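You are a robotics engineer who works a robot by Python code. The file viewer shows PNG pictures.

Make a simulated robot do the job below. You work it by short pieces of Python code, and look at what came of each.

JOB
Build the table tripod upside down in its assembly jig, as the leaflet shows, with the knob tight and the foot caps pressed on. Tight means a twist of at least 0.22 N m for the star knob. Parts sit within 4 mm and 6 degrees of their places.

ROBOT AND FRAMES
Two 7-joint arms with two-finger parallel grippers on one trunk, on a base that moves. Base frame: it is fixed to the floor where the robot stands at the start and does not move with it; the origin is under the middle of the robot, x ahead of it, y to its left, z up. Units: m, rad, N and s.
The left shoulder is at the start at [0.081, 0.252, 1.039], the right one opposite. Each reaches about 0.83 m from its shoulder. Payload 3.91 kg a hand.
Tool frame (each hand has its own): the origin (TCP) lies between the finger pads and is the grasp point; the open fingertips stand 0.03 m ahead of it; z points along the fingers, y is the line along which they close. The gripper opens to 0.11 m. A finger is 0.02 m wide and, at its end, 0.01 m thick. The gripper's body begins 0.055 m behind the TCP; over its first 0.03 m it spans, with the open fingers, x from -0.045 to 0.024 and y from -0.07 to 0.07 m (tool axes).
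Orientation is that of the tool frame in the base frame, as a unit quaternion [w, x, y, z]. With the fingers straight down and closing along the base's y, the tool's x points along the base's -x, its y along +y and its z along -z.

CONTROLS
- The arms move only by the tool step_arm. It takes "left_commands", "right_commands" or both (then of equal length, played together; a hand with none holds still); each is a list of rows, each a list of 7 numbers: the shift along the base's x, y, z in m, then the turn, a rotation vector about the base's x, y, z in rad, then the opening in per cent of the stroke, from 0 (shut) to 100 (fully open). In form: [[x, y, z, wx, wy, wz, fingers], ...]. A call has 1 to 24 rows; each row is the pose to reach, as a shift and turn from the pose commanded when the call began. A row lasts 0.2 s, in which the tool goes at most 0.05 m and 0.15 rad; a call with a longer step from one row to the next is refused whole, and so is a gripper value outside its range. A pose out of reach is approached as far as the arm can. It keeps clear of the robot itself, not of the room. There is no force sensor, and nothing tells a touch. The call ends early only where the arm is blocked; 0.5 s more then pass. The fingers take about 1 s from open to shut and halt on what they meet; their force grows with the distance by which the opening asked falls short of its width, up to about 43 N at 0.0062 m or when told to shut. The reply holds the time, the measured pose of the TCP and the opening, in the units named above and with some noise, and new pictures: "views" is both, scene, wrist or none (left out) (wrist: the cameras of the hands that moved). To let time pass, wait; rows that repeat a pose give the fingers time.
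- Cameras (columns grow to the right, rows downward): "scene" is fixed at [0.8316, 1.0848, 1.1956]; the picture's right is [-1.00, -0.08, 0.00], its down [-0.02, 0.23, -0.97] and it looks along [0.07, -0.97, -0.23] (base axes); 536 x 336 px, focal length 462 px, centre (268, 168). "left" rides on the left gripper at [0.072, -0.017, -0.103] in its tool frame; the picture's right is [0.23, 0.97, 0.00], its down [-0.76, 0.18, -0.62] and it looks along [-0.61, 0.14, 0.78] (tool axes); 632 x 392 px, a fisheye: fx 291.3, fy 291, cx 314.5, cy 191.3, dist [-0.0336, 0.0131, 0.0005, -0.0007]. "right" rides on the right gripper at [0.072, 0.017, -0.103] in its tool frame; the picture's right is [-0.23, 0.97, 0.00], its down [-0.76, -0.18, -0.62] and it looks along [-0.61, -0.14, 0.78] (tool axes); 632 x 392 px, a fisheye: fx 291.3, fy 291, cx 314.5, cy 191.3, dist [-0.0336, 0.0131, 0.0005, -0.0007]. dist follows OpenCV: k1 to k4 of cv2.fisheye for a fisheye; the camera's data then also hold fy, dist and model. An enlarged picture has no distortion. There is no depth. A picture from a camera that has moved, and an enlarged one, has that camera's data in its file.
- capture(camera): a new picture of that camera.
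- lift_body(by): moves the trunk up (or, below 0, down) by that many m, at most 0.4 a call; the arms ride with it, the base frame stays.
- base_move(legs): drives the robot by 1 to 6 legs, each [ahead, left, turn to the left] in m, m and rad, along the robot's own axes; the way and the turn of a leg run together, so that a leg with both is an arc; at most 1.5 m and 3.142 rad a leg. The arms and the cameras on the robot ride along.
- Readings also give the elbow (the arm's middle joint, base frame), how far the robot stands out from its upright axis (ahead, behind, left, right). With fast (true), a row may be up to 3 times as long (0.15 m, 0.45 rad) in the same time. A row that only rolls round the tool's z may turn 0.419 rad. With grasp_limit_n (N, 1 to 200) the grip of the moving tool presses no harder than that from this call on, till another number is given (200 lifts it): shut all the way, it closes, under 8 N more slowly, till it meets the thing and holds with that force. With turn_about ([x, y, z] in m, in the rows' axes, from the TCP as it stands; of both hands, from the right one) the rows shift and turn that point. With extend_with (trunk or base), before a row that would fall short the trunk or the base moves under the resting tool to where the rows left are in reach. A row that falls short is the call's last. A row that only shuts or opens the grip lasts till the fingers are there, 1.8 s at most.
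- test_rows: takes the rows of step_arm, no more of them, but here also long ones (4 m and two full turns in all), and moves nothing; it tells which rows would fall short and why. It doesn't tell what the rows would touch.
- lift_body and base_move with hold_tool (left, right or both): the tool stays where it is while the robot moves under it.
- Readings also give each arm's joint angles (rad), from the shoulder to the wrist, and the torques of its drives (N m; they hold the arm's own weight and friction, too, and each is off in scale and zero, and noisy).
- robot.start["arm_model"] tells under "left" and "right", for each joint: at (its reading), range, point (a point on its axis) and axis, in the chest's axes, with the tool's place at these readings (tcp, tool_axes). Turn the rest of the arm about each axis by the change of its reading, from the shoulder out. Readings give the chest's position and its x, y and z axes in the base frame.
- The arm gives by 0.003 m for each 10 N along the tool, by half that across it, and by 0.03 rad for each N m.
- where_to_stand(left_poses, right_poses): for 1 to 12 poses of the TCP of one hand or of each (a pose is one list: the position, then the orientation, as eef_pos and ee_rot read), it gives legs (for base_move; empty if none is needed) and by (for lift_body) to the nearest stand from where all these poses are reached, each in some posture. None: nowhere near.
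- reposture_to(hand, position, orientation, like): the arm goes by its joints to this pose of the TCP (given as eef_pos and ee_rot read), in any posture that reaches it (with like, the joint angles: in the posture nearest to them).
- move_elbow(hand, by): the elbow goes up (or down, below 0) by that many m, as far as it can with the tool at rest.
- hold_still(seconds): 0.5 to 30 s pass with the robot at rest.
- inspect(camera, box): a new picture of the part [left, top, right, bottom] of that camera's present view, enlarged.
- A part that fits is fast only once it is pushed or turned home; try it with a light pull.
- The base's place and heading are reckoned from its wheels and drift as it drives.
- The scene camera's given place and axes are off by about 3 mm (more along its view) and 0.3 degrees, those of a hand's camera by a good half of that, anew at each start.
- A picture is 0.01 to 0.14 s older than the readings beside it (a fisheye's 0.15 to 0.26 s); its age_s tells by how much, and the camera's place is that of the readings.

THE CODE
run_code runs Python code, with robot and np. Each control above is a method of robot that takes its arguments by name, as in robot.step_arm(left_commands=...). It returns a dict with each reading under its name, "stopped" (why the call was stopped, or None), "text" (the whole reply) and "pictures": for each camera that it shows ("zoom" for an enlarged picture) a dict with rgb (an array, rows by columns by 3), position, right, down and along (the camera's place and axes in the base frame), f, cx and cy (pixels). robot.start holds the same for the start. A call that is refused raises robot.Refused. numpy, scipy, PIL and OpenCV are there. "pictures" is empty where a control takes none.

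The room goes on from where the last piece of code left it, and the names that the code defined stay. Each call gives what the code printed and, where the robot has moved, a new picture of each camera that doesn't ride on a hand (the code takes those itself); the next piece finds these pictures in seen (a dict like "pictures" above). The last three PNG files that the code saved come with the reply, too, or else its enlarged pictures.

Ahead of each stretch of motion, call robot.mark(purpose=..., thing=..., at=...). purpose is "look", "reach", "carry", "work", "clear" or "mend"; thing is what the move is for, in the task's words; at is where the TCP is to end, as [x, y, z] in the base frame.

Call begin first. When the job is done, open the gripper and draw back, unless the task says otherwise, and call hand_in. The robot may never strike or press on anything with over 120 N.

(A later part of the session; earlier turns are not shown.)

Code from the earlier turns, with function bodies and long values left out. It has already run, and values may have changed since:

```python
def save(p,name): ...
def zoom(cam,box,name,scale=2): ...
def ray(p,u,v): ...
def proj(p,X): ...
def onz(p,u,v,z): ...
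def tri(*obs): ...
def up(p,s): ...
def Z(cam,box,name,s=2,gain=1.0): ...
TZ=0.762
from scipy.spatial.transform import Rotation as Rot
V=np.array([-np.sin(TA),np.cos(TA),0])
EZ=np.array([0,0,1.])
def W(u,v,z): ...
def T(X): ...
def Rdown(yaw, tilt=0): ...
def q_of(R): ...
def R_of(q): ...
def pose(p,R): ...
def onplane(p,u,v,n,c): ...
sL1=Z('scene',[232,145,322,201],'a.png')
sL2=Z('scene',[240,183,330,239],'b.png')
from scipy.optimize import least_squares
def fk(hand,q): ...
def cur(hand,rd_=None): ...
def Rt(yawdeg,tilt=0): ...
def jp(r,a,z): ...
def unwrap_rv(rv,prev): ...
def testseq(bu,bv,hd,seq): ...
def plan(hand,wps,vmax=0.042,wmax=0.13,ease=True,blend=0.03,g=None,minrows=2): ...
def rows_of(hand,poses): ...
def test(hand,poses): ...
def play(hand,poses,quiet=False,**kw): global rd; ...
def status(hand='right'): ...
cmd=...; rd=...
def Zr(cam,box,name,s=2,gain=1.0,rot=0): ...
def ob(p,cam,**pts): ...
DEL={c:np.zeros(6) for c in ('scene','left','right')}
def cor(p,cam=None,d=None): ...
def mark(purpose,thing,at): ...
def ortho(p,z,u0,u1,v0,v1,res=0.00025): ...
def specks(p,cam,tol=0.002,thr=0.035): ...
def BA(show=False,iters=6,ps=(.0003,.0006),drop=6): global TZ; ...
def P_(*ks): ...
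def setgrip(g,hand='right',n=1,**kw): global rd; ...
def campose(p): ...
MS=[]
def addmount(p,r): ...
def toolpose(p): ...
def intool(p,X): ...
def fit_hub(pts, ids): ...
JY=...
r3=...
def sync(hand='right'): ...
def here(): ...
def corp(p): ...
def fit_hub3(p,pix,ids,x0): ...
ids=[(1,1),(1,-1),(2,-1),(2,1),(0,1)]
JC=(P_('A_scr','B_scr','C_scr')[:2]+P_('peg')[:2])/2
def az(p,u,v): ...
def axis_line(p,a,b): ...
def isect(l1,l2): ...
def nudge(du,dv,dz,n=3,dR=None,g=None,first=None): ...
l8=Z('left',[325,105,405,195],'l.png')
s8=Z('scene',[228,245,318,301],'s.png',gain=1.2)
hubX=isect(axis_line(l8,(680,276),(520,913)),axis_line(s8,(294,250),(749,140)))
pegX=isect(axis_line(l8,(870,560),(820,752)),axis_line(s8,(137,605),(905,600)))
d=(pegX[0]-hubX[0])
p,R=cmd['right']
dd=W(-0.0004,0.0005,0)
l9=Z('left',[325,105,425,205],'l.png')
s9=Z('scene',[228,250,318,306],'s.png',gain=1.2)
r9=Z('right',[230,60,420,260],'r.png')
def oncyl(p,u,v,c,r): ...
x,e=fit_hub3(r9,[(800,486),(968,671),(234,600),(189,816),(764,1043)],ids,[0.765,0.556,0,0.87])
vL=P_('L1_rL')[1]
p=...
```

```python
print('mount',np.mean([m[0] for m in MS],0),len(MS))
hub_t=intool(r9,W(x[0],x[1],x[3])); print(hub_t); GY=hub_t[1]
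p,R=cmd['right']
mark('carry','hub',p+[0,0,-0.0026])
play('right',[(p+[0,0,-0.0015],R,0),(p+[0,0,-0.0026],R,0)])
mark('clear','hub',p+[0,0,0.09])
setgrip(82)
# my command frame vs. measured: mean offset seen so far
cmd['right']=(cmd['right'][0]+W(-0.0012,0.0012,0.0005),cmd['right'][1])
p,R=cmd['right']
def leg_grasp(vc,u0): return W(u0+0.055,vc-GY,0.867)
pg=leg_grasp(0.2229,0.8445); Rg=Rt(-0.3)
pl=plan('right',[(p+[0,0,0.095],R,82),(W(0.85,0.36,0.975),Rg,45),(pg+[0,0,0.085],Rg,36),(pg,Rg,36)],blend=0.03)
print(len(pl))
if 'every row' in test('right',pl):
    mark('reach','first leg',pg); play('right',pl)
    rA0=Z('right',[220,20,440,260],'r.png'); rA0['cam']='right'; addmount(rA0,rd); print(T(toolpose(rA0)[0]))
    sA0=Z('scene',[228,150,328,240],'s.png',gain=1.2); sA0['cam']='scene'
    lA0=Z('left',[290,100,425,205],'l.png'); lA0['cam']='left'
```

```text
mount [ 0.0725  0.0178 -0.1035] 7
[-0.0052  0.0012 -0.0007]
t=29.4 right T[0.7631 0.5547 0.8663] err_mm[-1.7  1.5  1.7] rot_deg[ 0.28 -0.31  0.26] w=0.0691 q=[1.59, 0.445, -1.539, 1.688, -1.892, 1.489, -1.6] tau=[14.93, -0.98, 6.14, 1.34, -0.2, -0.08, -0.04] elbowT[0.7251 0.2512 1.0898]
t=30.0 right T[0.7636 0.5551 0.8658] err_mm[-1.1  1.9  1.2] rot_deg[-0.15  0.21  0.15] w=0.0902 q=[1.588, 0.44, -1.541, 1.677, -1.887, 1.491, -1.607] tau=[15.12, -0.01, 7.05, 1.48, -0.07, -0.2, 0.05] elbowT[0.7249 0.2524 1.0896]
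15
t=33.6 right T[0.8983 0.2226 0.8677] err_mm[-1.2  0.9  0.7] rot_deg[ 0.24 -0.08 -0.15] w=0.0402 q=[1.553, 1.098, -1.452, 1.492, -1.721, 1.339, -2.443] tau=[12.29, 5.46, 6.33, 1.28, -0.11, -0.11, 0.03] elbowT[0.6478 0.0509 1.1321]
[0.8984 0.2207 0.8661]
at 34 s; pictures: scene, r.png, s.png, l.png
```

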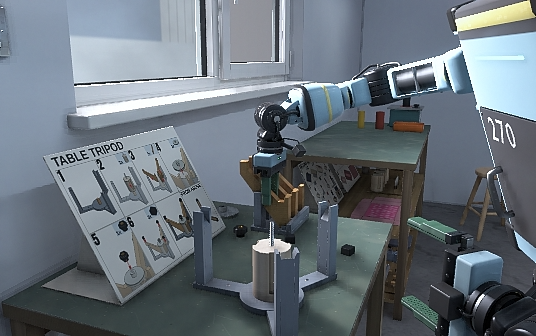

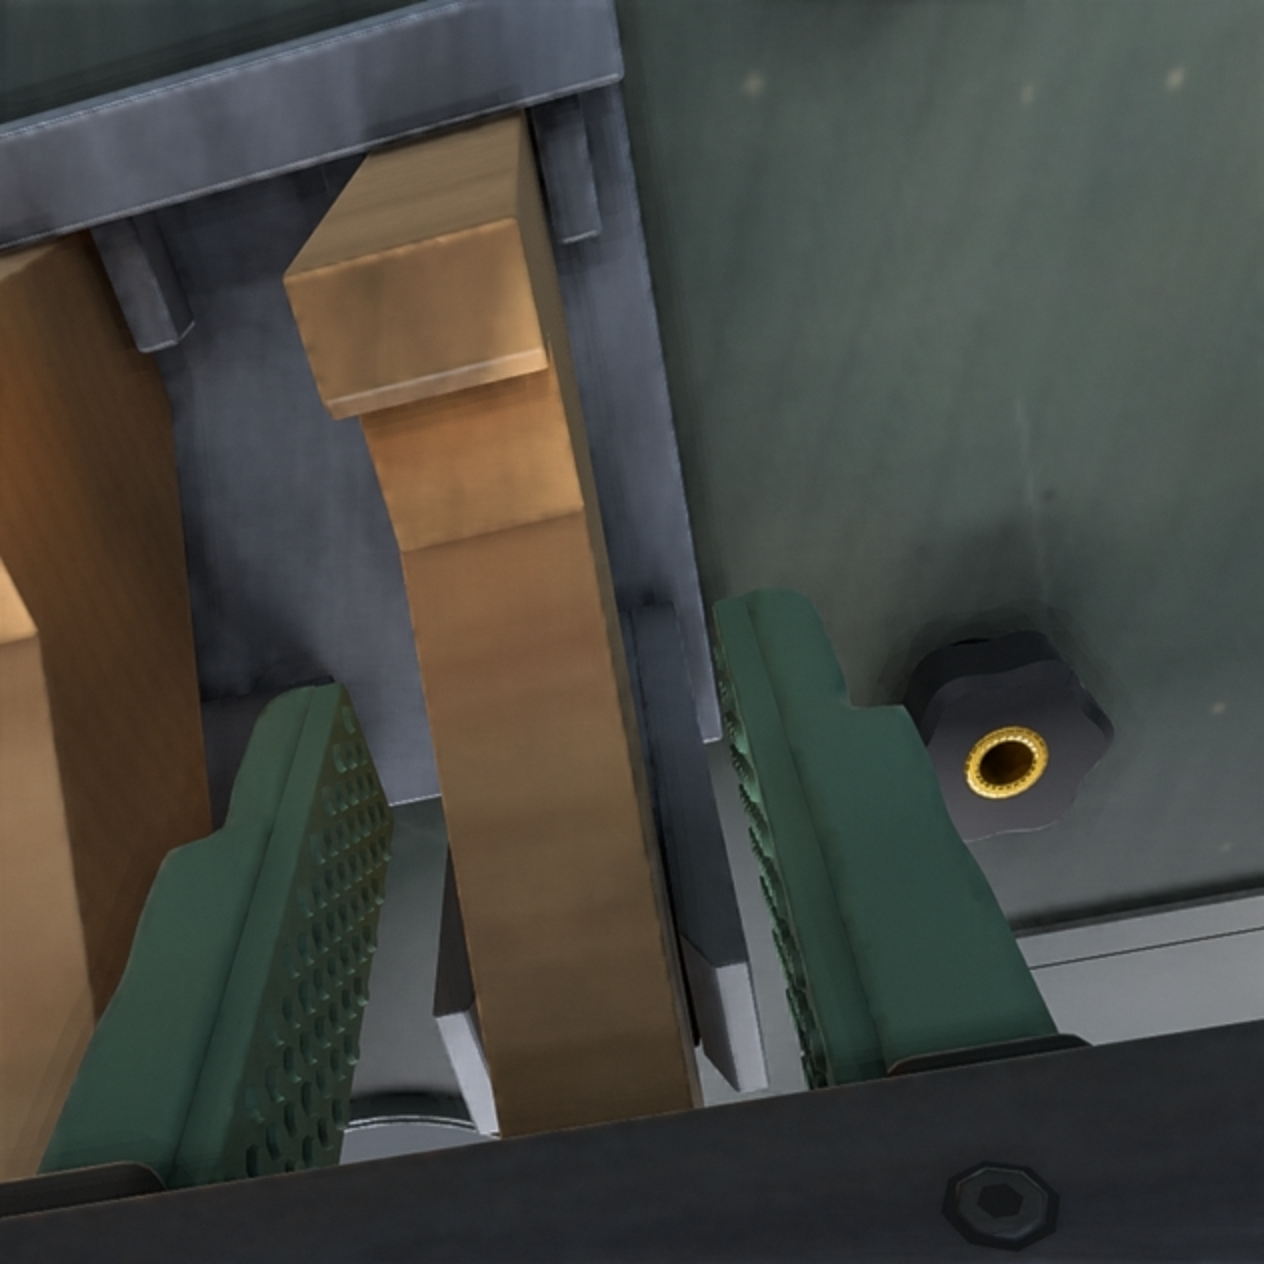

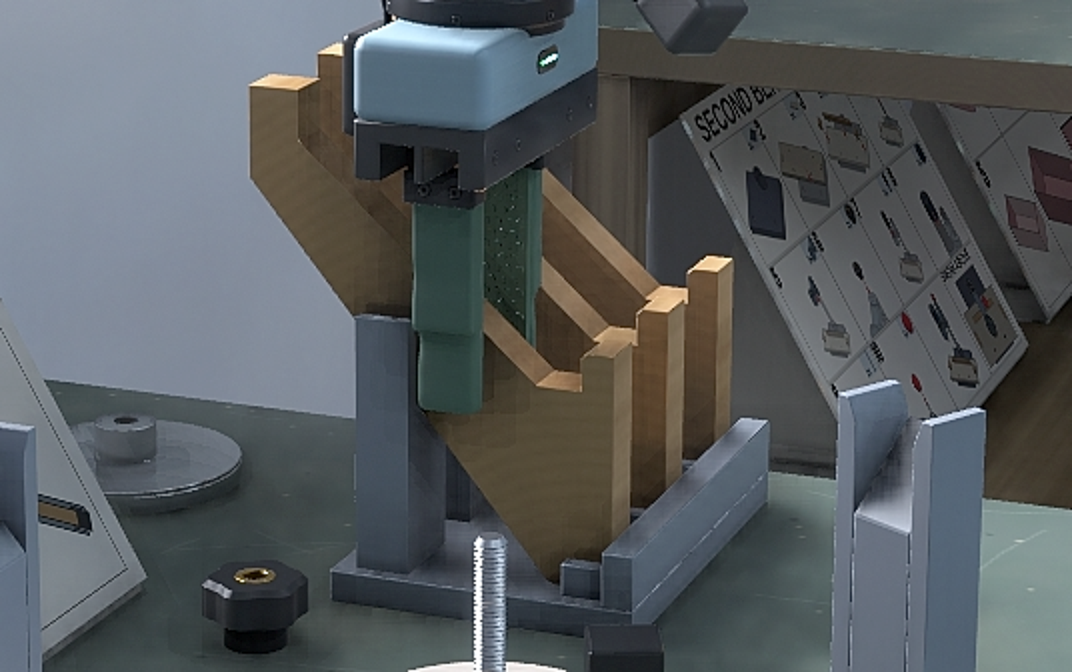

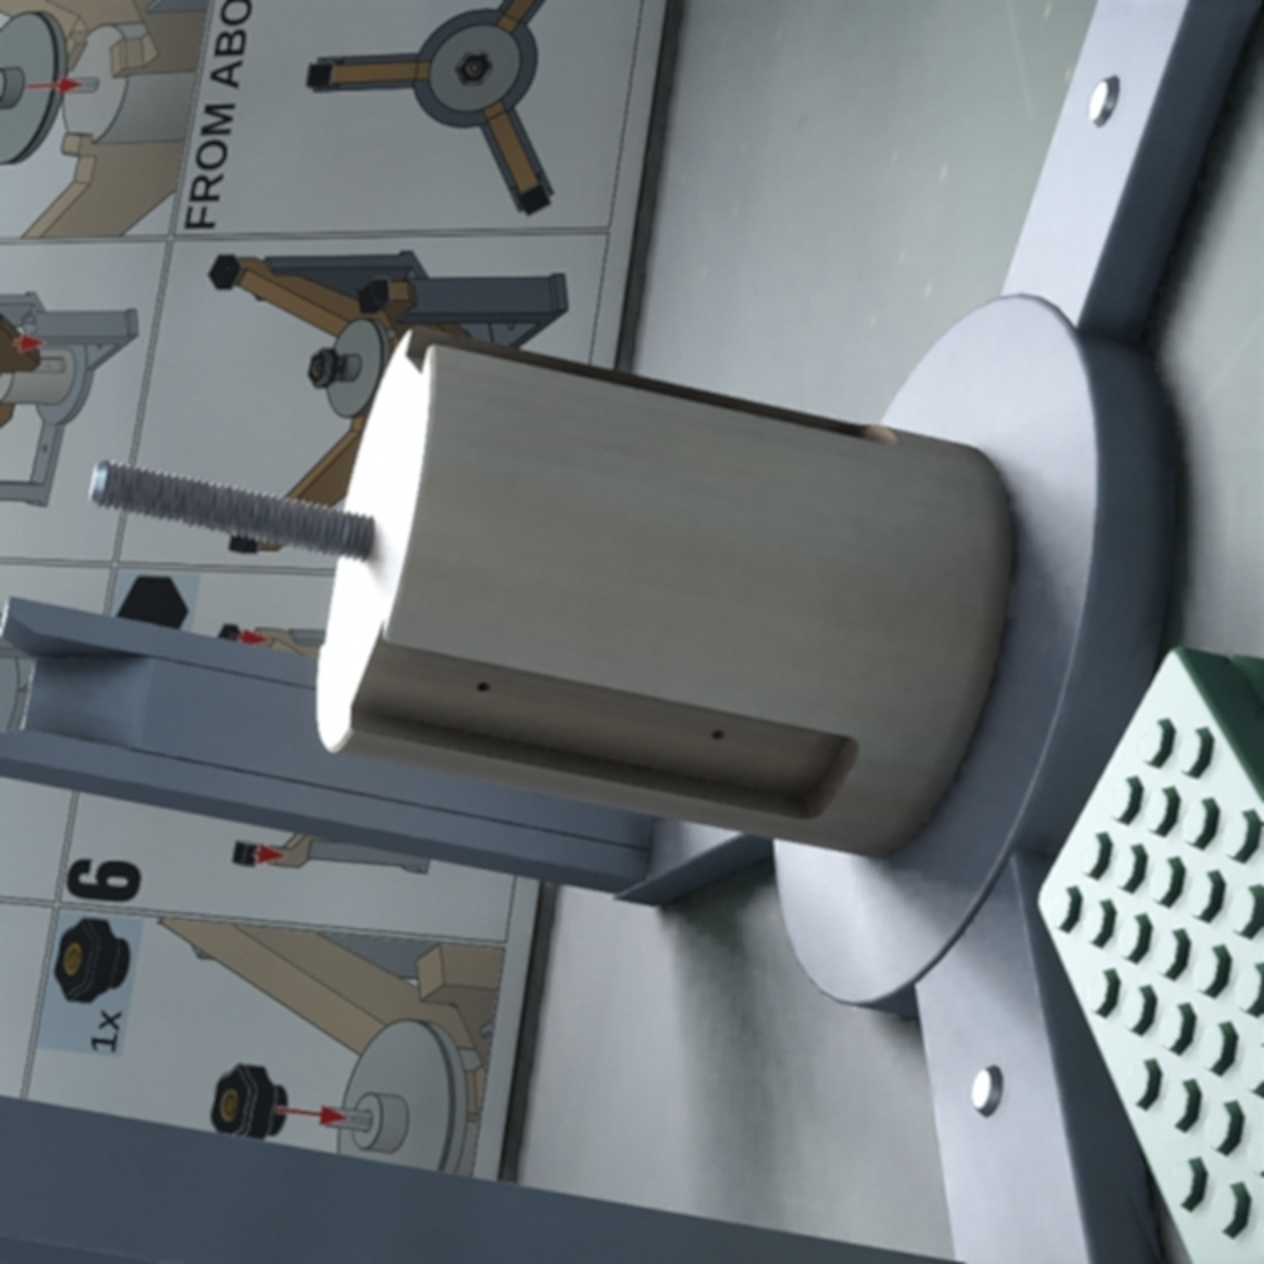

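```python
ob(rA0,'right',L1_rR=(284,277),L1_rL=(515,220),knob=(1006,762))
rA1=Z('right',[370,0,560,190],'a.png'); rA2=Z('right',[90,0,270,180],'b.png')
print([specks(p,'right',tol=0.003) for p in (rA0,rA1,rA2)])
ob(lA0,'left',A_IR=(12,599),B_scr=(1101,101),C_scr=(984,1091))
BA(ps=(.0007,.0008))
def tcam(p):
    t=np.mean([m[0] for m in MS],0); Rm=Rot.concatenate([m[1] for m in MS]).mean().as_matrix()
    q=dict(p); q['position']=t; q['right'],q['down'],q['along']=Rm.T
    return cor(q,d=DEL['right'])
LT=0.0185
LEG={'rR':(0,-1,0),'rL':(0,1,0),'tR':(0.0095,-1,0),'tL':(0.0095,1,0),'sR':(0.0274,-1,-0.0133),'sL':(0.0274,1,-0.0133)}
def legpt(k,x):
    a,s,h=LEG[k]; return x[:3]+Rot.from_euler('z',x[3]).apply([-a,s*LT/2,-h])
def fit_leg(p,**pix):
    pc=tcam(p)
    s=least_squares(lambda x:np.concatenate([proj(pc,legpt(k,x))-uv for k,uv in pix.items()]),[0.055,0,0.008,0],x_scale=[1e-3]*3+[1e-2]); return s.x,np.round(s.fun,1)
print(fit_leg(rA0,rR=(284,277),rL=(515,220),tR=(331,402),tL=(543,350),sR=(402,551),sL=(583,510)))
# finger tips seen in the same picture (front inner corners at tool z=0.03)
pc=tcam(rA0)
for uv in ((344,684),(714,603)): print(onplane(pc,*uv,EZ,0.03))
pc=tcam(r3)
for uv in ((535,708),(586,697)): print(onplane(pc,*uv,EZ,0.03))
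```

```text
[(3, 174), (7, 62), (2, 25)]
n 276 median 0.5 worst [(3.6, 'right', 'peg'), (3.4, 'left', 'B_IL'), (2.7, 'scene', 'B_IR'), (2.7, 'left', 'C_OR'), (2.4, 'right', 'L3_OL')] TZ 0.7612 0.0014
scene mm [-8.5  -1.9  -9.82] deg [-0.028 -0.084 -0.213] sd [1.78 1.37 1.92]
left mm [-1.59 -0.54  0.54] deg [-0.104 -0.159  0.052] sd [1.34 1.27 1.3 ]
right mm [-0.39  0.42  1.8 ] deg [ 0.023 -0.012 -0.257] sd [0.93 1.08 1.17]
pose devs [[0.77, 0.17, -0.11, 0.38, -0.13, 0.15], [-0.19, 0.21, 0.61, -0.35, 0.04, 0.09], [0.21, -0.46, 0.58, -0.27, 0.0, 0.04], [-0.85, 0.26, 0.38, 0.01, 0.05, -0.36], [0.11, 0.0, -0.04, -0.03, 0.02, 0.02], [-0.21, 0.11, -0.51, -0.09, 0.06, -0.15], [-0.08, -0.27, -0.52, 0.31, -0.16, -0.08]]
(array([0.0546, 0.0017, 0.0067, 0.0041]), array([ 1.6,  2.3,  2.2, -0. , -6. ,  1.6,  1.4,  0.9, -0.8, -3.1,  1.3,
       -2.7]))
[ 0.0096 -0.0207  0.03  ]
[0.01   0.0222 0.03  ]
[ 0.01   -0.0026  0.03  ]
[0.0101 0.0038 0.03  ]
at 34 s; pictures: a.png, b.png
```

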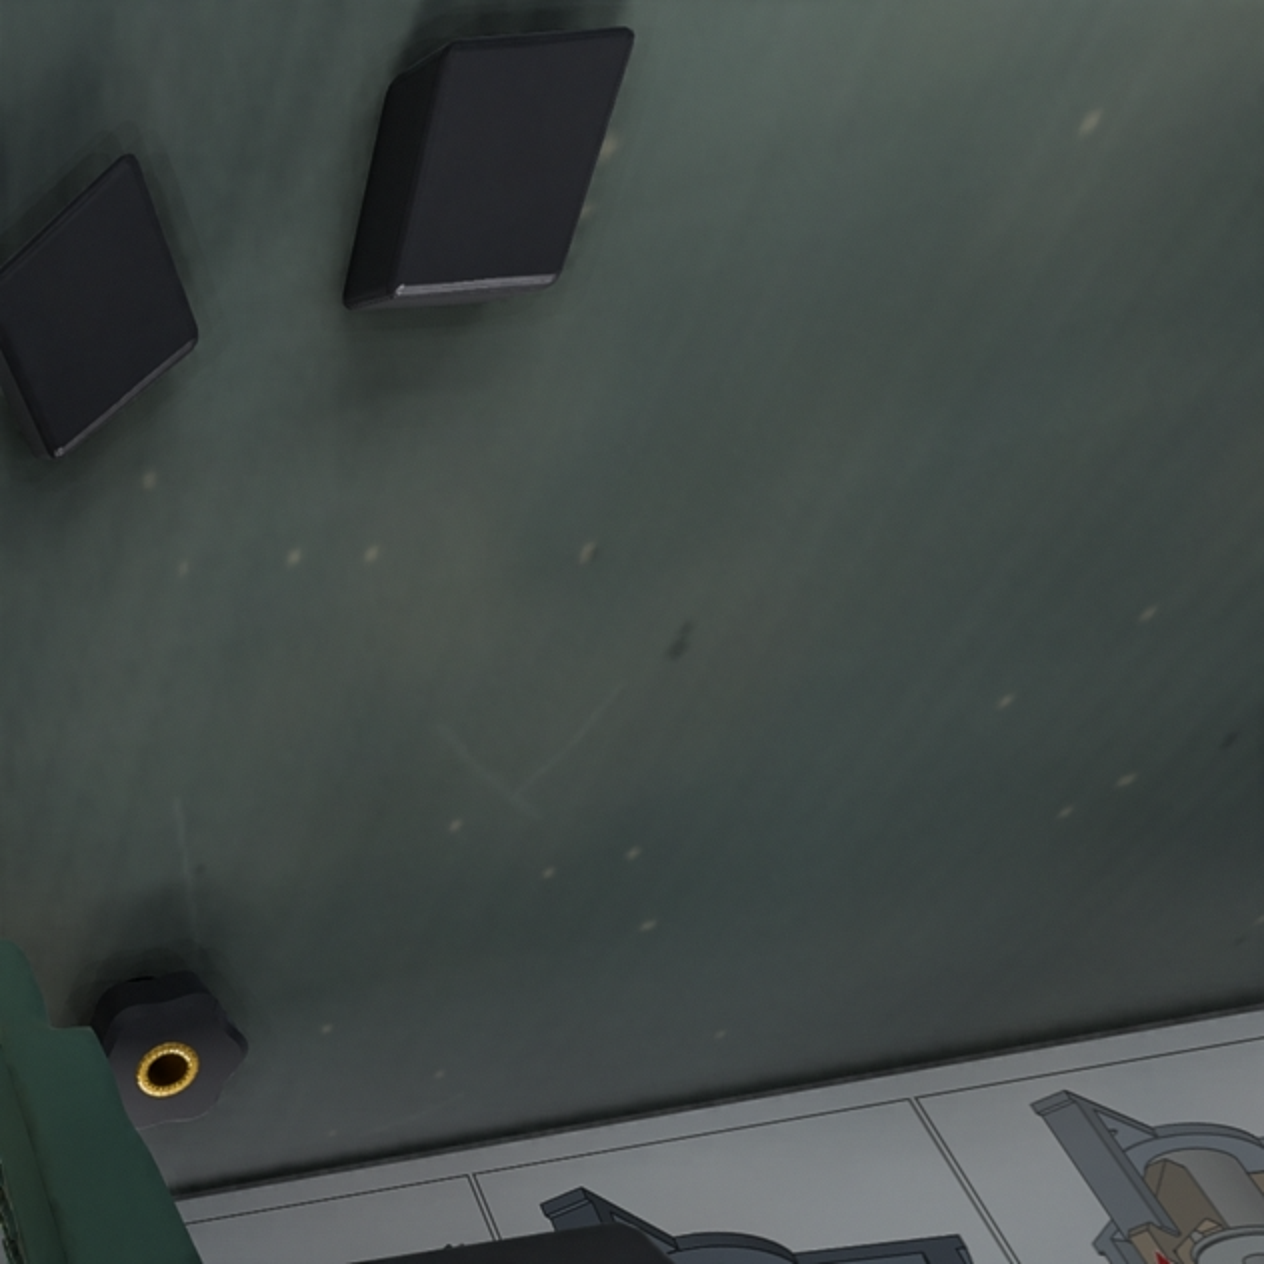

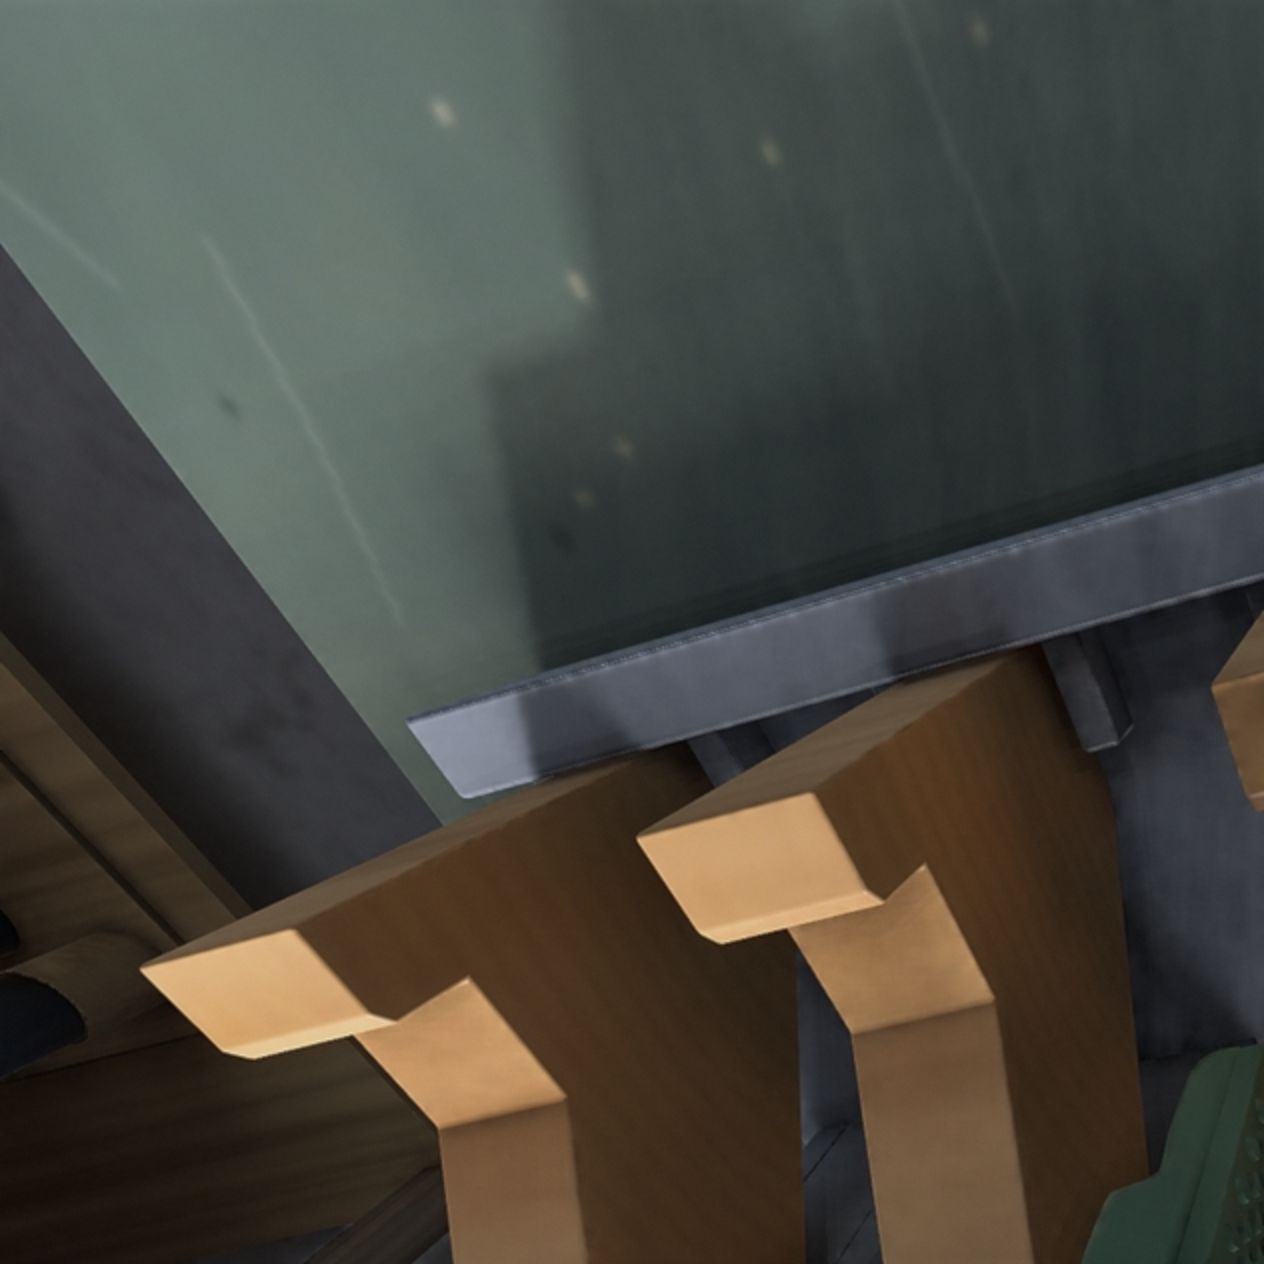

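```python
ob(rA2,'right',L2_rR=(637,838),L2_rL=(815,793),L3_rR=(141,969),L3_rL=(295,929))
BA(ps=(.0007,.0008))
def jig():
    global JC,JY
    ks=[a+b for a in 'ABC' for b in ('_IL','_IR','_OL','_OR')]
    JC=(P_('A_scr','B_scr','C_scr')[:2]+P_('peg')[:2]+P_(*ks)[:2])/3
    print('JC',JC,'peg',P_('peg'),'post top',P_(*ks)[2],'TZ',TZ)
jig()
mark('reach','first leg',cmd['right'][0])
setgrip(0)
def carry(pl,nlift,wmin):
    if not play('right',pl[:nlift],quiet=True): return False
    if rd['right_gripper_width']<wmin: print('LOST',rd['right_gripper_width']); return False
    return play('right',pl[nlift:])
p,R=cmd['right']
pa=jp(0.0288+0.0546+0.001,JY,0.985)+Rt(JY).apply([0,-0.0006,0])
pl=plan('right',[(p+[0,0,0.075],R),(W(0.87,0.42,1.0),Rt(JY)),(pa+W(0.002,-0.02,0.015),Rt(JY)),(pa,Rt(JY))],vmax=0.036,blend=0.025)
print(len(pl),[np.round(T(a),3).tolist() for a,_,_ in pl])
if 'every row' in test('right',pl):
    mark('carry','first leg',jp(0.084,JY,0.886))
    ok=play('right',pl)
    rA3=Z('right',[220,0,440,240],'r.png'); rA3['cam']='right'; addmount(rA3,rd); print(T(toolpose(rA3)[0]))
    sA3=Z('scene',[195,195,305,275],'s.png',gain=1.2); sA3['cam']='scene'
    lA3=Z('left',[260,105,360,205],'l.png'); lA3['cam']='left'
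```

```text
n 280 median 0.5 worst [(3.6, 'right', 'peg'), (3.4, 'left', 'B_IL'), (2.7, 'scene', 'B_IR'), (2.7, 'left', 'C_OR'), (2.5, 'left', 'L3_OL')] TZ 0.7612 0.0014
scene mm [-8.51 -1.88 -9.79] deg [-0.026 -0.083 -0.212] sd [1.77 1.37 1.92]
left mm [-1.6  -0.53  0.55] deg [-0.101 -0.161  0.05 ] sd [1.34 1.27 1.3 ]
right mm [-0.39  0.42  1.8 ] deg [ 0.025 -0.011 -0.254] sd [0.92 1.07 1.17]
pose devs [[0.76, 0.18, -0.13, 0.34, -0.14, 0.11], [-0.19, 0.21, 0.61, -0.35, 0.03, 0.09], [0.21, -0.44, 0.57, -0.28, -0.0, 0.04], [-0.86, 0.28, 0.35, -0.0, 0.04, -0.36], [0.11, -0.0, -0.04, -0.03, 0.02, 0.02], [-0.19, 0.07, -0.45, -0.03, 0.09, -0.11], [-0.08, -0.27, -0.52, 0.31, -0.16, -0.08]]
JC [0.7648 0.5557] peg [0.7645 0.5558 0.8096] post top 0.9202157217999836 TZ 0.7611813431401585
t=34.4 right T[0.8983 0.2226 0.8677] err_mm[-1.2  0.9  0.7] rot_deg[ 0.24 -0.08 -0.15] w=0.0185 q=[1.553, 1.098, -1.452, 1.492, -1.721, 1.339, -2.443] tau=[12.51, 4.72, 6.08, 0.73, -0.06, -0.05, -0.01] elbowT[0.6478 0.0509 1.1321]
14 [[0.9, 0.222, 0.878], [0.9, 0.222, 0.91], [0.898, 0.229, 0.938], [0.894, 0.256, 0.952], [0.89, 0.288, 0.961], [0.885, 0.32, 0.971], [0.88, 0.352, 0.98], [0.875, 0.385, 0.99], [0.87, 0.417, 0.998], [0.865, 0.45, 1.0], [0.859, 0.484, 1.0], [0.854, 0.517, 0.999], [0.85, 0.546, 0.992], [0.849, 0.555, 0.985]]
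t=37.7 right T[0.8467 0.5555 0.9843] err_mm[-2.5  1.  -0.7] rot_deg[ 0.24 -0.08 -0.06] w=0.0185 q=[1.798, 0.41, -1.431, 1.442, -1.698, 1.635, -1.824] tau=[17.24, 0.32, 6.71, 1.27, -0.12, -0.1, -0.02] elbowT[0.7395 0.2662 1.1549]
[0.8482 0.5542 0.9852]
at 38 s; pictures: scene, r.png, s.png, l.png
```

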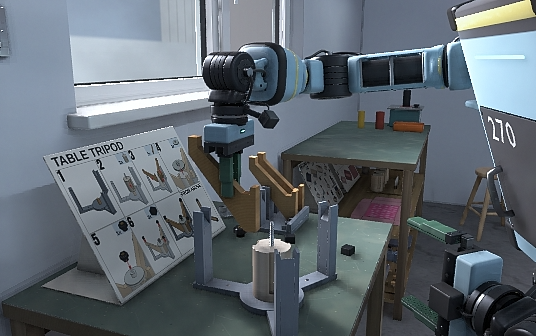

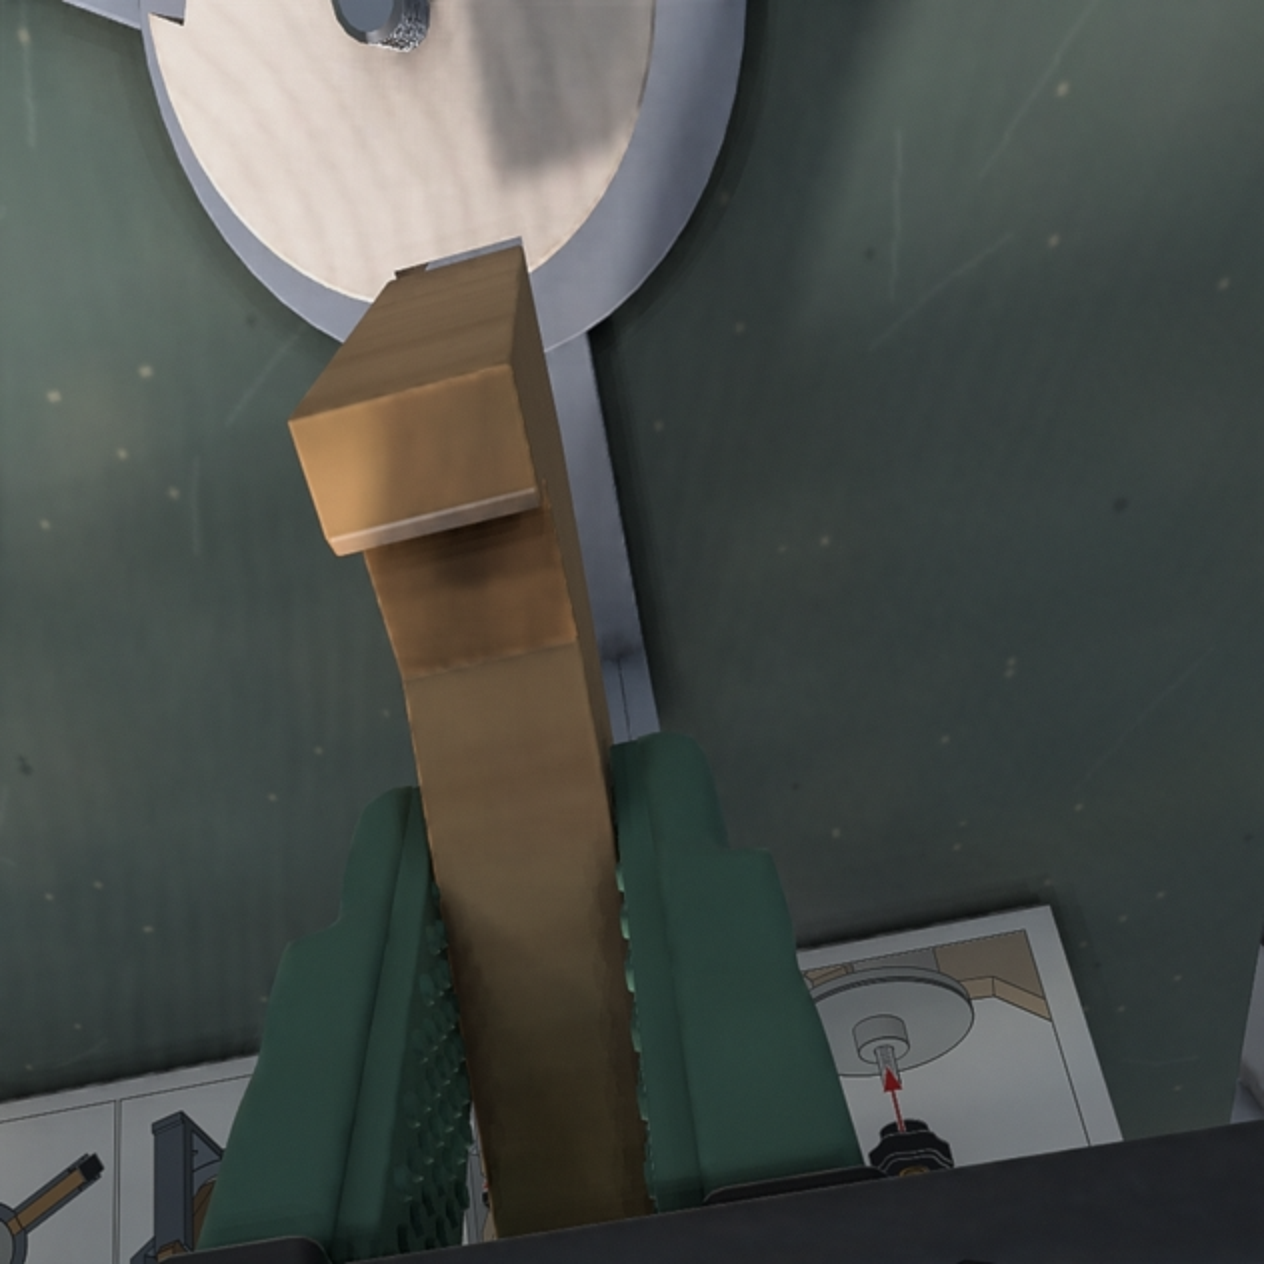

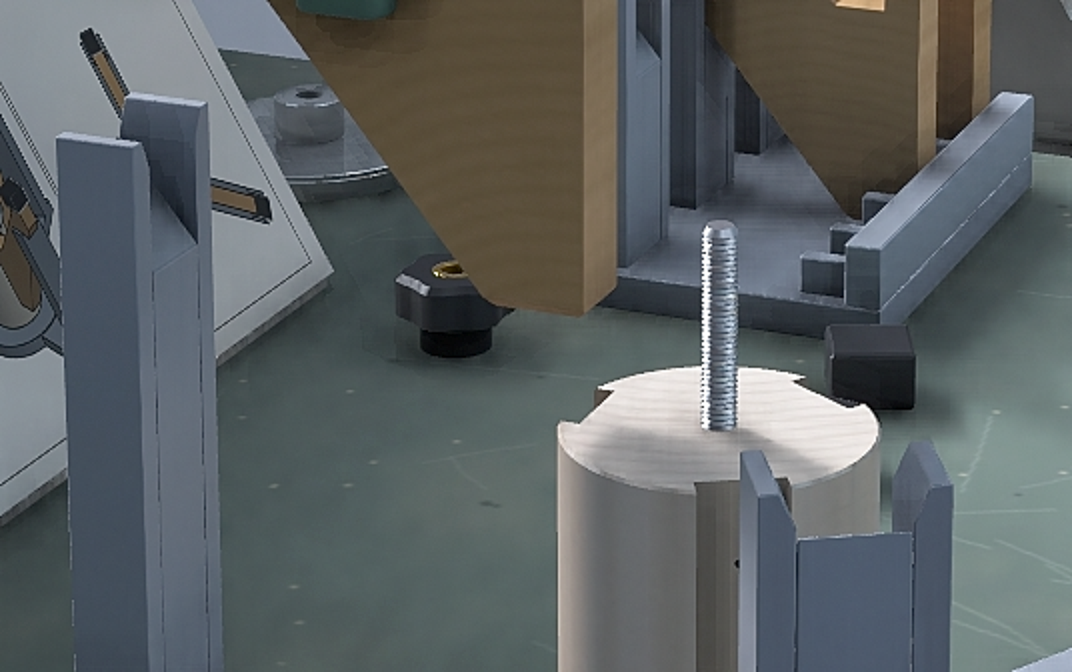

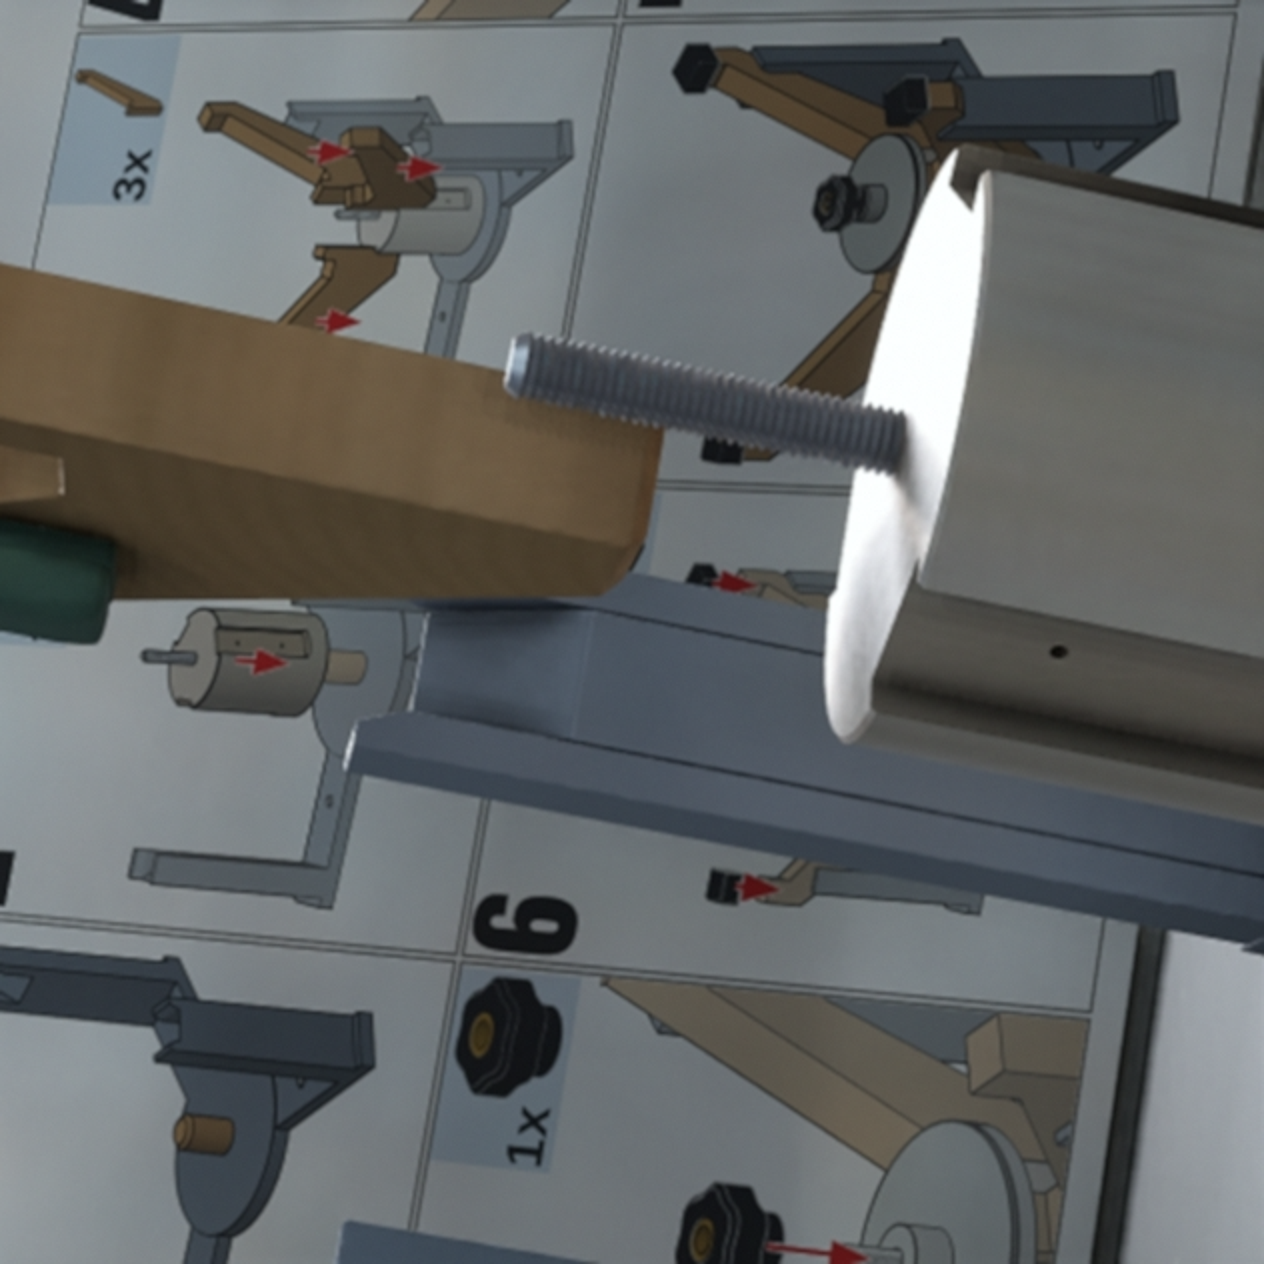

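```python
print(proj(sync(),cor(rA3)['position']+ray(cor(rA3),460,258)[1]*0.2))
rA4=Z('right',[265,35,335,105],'r.png'); rA4['cam']='right'
print(fit_leg(rA3,rR=(289,422),rL=(509,364),tR=(331,542),tL=(537,487),sR=(404,682),sL=(577,640)))
```

```text
[296.9306  27.8611]
(array([ 0.0542,  0.001 ,  0.0059, -0.0059]), array([-0.4,  1.4,  1.1,  0.1, -3.1,  0.1,  0.9,  2.3, -0.3, -3.1,  2. ,
       -1.8]))
at 38 s; pictures: r.png
```

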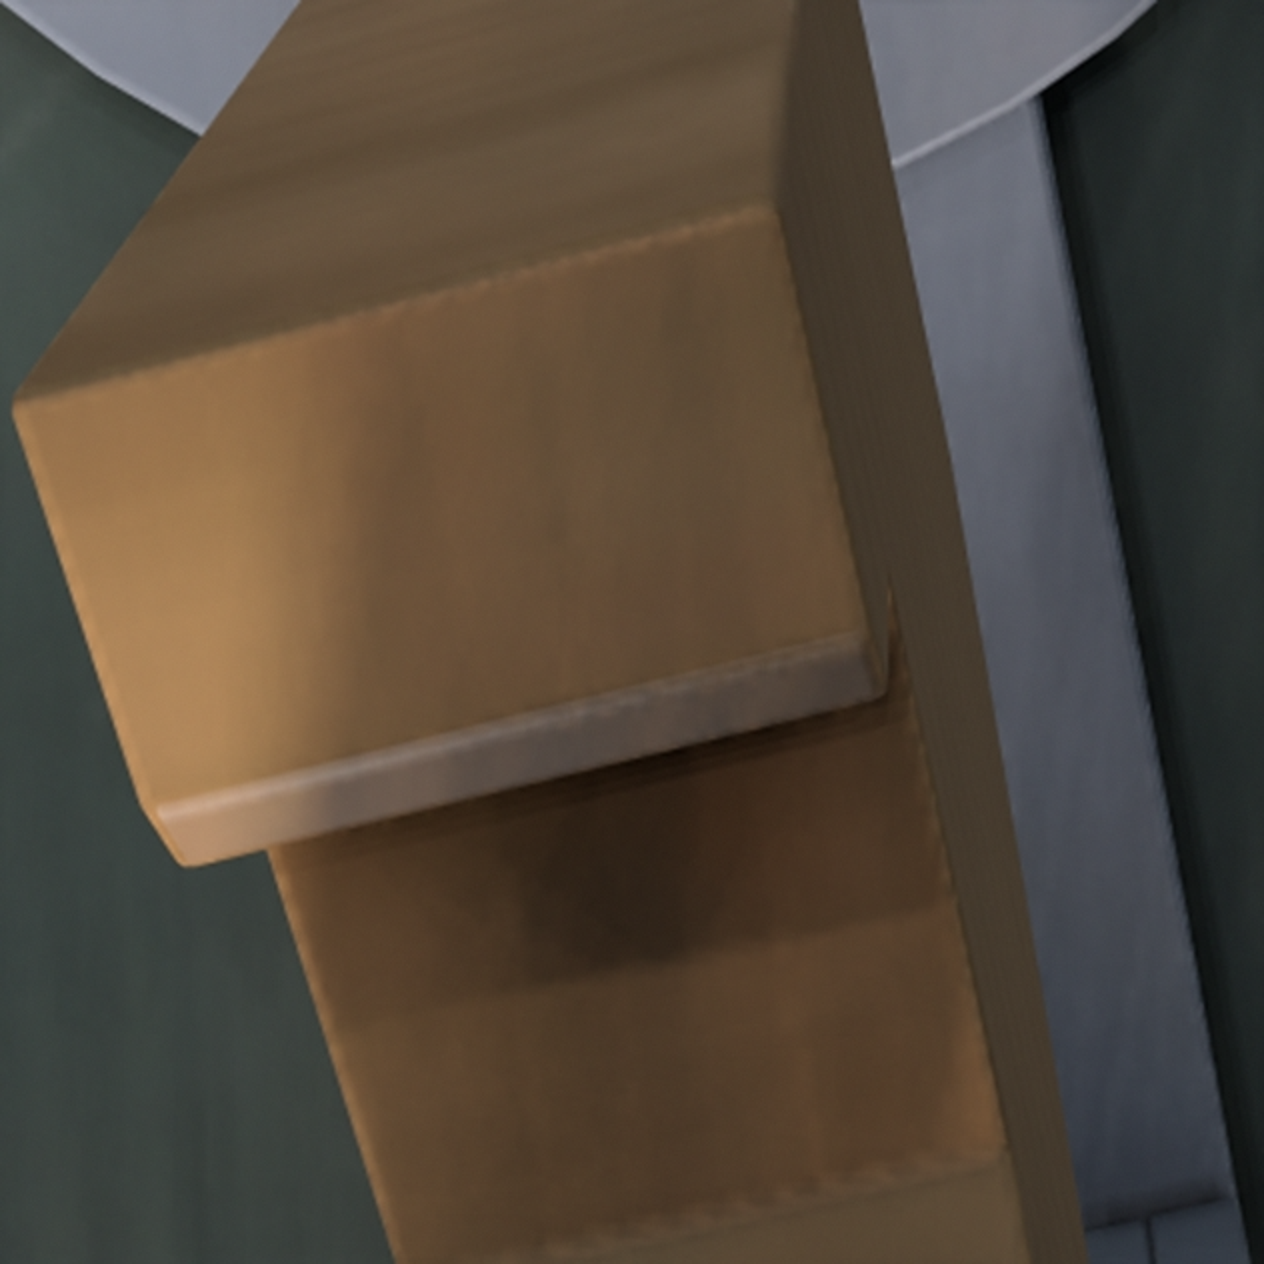

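```python
rA4=Z('right',[268,0,326,58],'r.png'); rA4['cam']='right'
sA4=Z('scene',[225,215,295,259],'s.png',gain=1.2); sA4['cam']='scene'
```

```text
at 38 s; pictures: r.png, s.png
```

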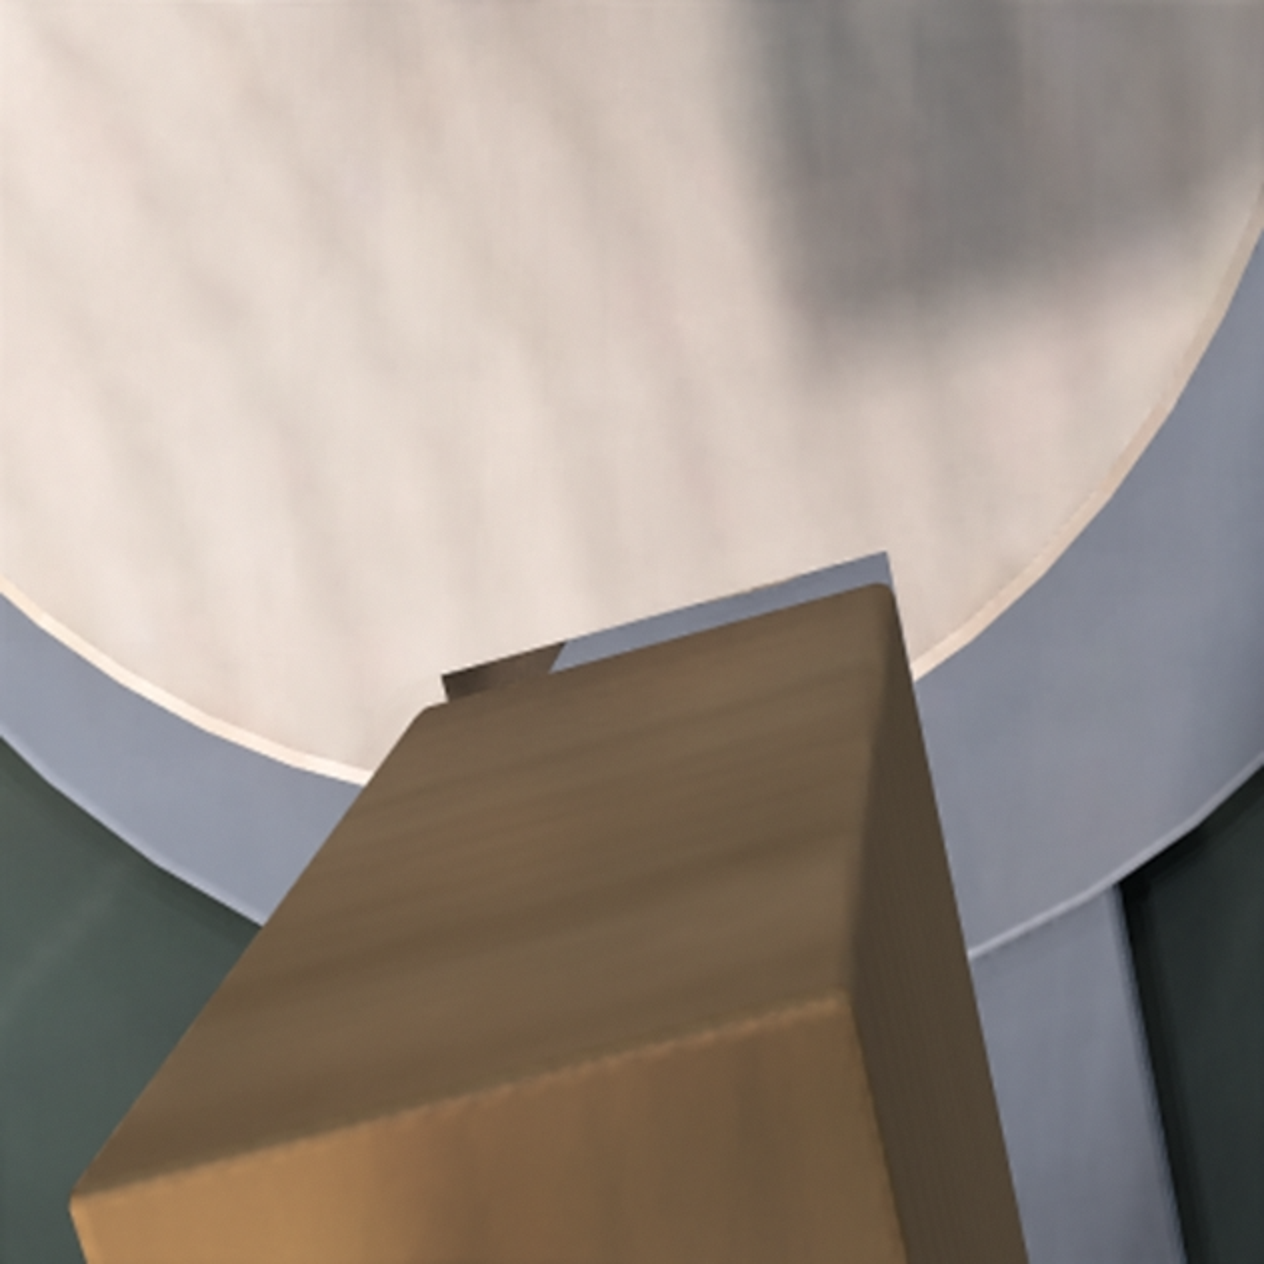

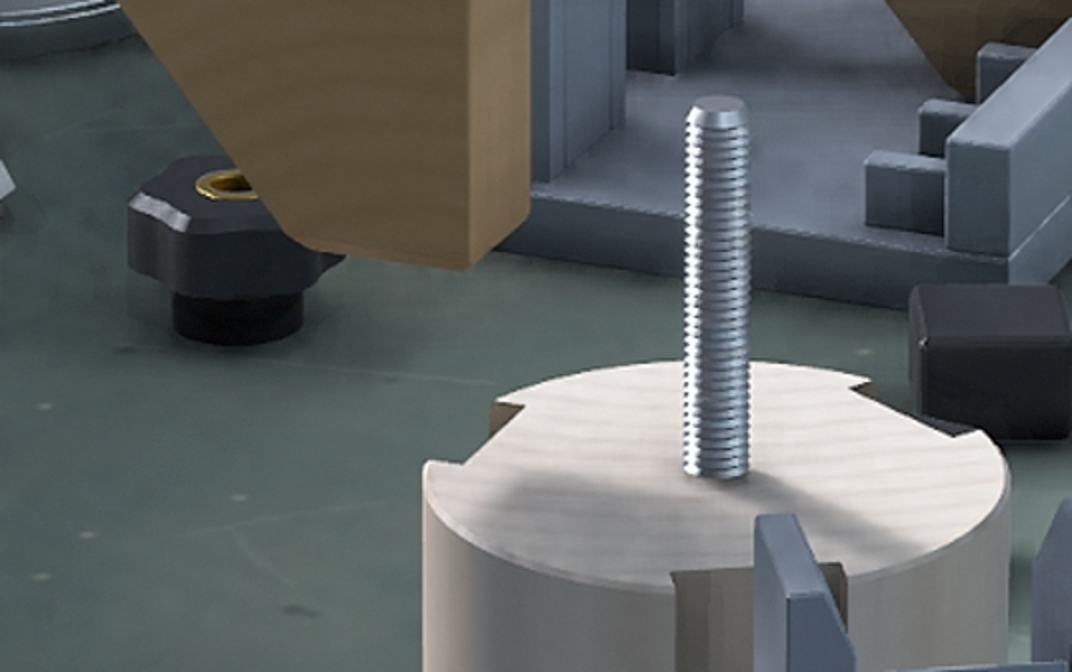

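```python
HT=TZ+0.012+0.0003+0.0950
print('HT',HT,'hub h',P_('h2in','h1in','h1if')[2]-TZ)
def legslot(p,slot,bot,top,ang,zleg=0.0059):
    t,R=toolpose(p); pc=cor(p); e=np.array([np.cos(np.radians(ang)),np.sin(np.radians(ang))]); n=np.array([-e[1],e[0]])
    f=lambda X:np.array([(T(X)[:2]-JC)@e,(T(X)[:2]-JC)@n])*1e3
    s=[f(onz(pc,*uv,HT)) for uv in slot]; b=[f(onz(pc,*uv,t[2]-zleg-0.0866)) for uv in bot]; tp=[f(onz(pc,*uv,t[2]-zleg)) for uv in top]
    print('TCP',f(t),t[2],'gap',t[2]-zleg-0.0872-HT,'rot',np.degrees(T((R*Rt(ang).inv()).as_rotvec())))
    for nm,q in (('slot',s),('bot',b),('top',tp)):
        if len(q)==2: print(nm,'mid',np.round((q[0]+q[1])/2,2),'w',round(q[1][1]-q[0][1],2),'skew deg',round(np.degrees(np.arctan2(q[0][0]-q[1][0],q[1][1]-q[0][1])),2))
legslot(rA4,[(441,675),(886,551)],[(420,709),(891,580)],[(69,1199),(848,993)],JY)
```

```text
HT 0.8684813431401585 hub h 0.09505745141113764
TCP [83.439  -1.0113] 0.9852178258999343 gap 0.023636482759775812 rot [ 0.2612 -0.0823 -0.1305]
slot mid [30.34 -0.99] w 20.0 skew deg -0.02
bot mid [29.26  0.23] w 18.89 skew deg -0.19
top mid [29.11  0.15] w 18.51 skew deg 0.0
at 38 s; pictures: none, as the robot has not moved
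```

```python
def rnudge(ang,dr,dt,dz,**kw):
    a=np.radians(ang); return nudge(dr*np.cos(a)-dt*np.sin(a),dr*np.sin(a)+dt*np.cos(a),dz,**kw)
rnudge(JY,0.0018,-0.0012,-0.020,n=3,first=2)
rA5=Z('right',[268,0,326,58],'r.png'); rA5['cam']='right'; addmount(rA5,rd)
```

```text
t=38.7 right T[0.8502 0.5534 0.9665] err_mm[-0.7  0.   1.5] rot_deg[ 0.36 -0.06 -0.06] w=0.0185 q=[1.77, 0.412, -1.445, 1.429, -1.721, 1.604, -1.838] tau=[17.8, 0.27, 6.6, 1.19, -0.1, -0.18, 0.07] elbowT[0.7391 0.268  1.1477]
at 39 s; pictures: scene, r.png
```

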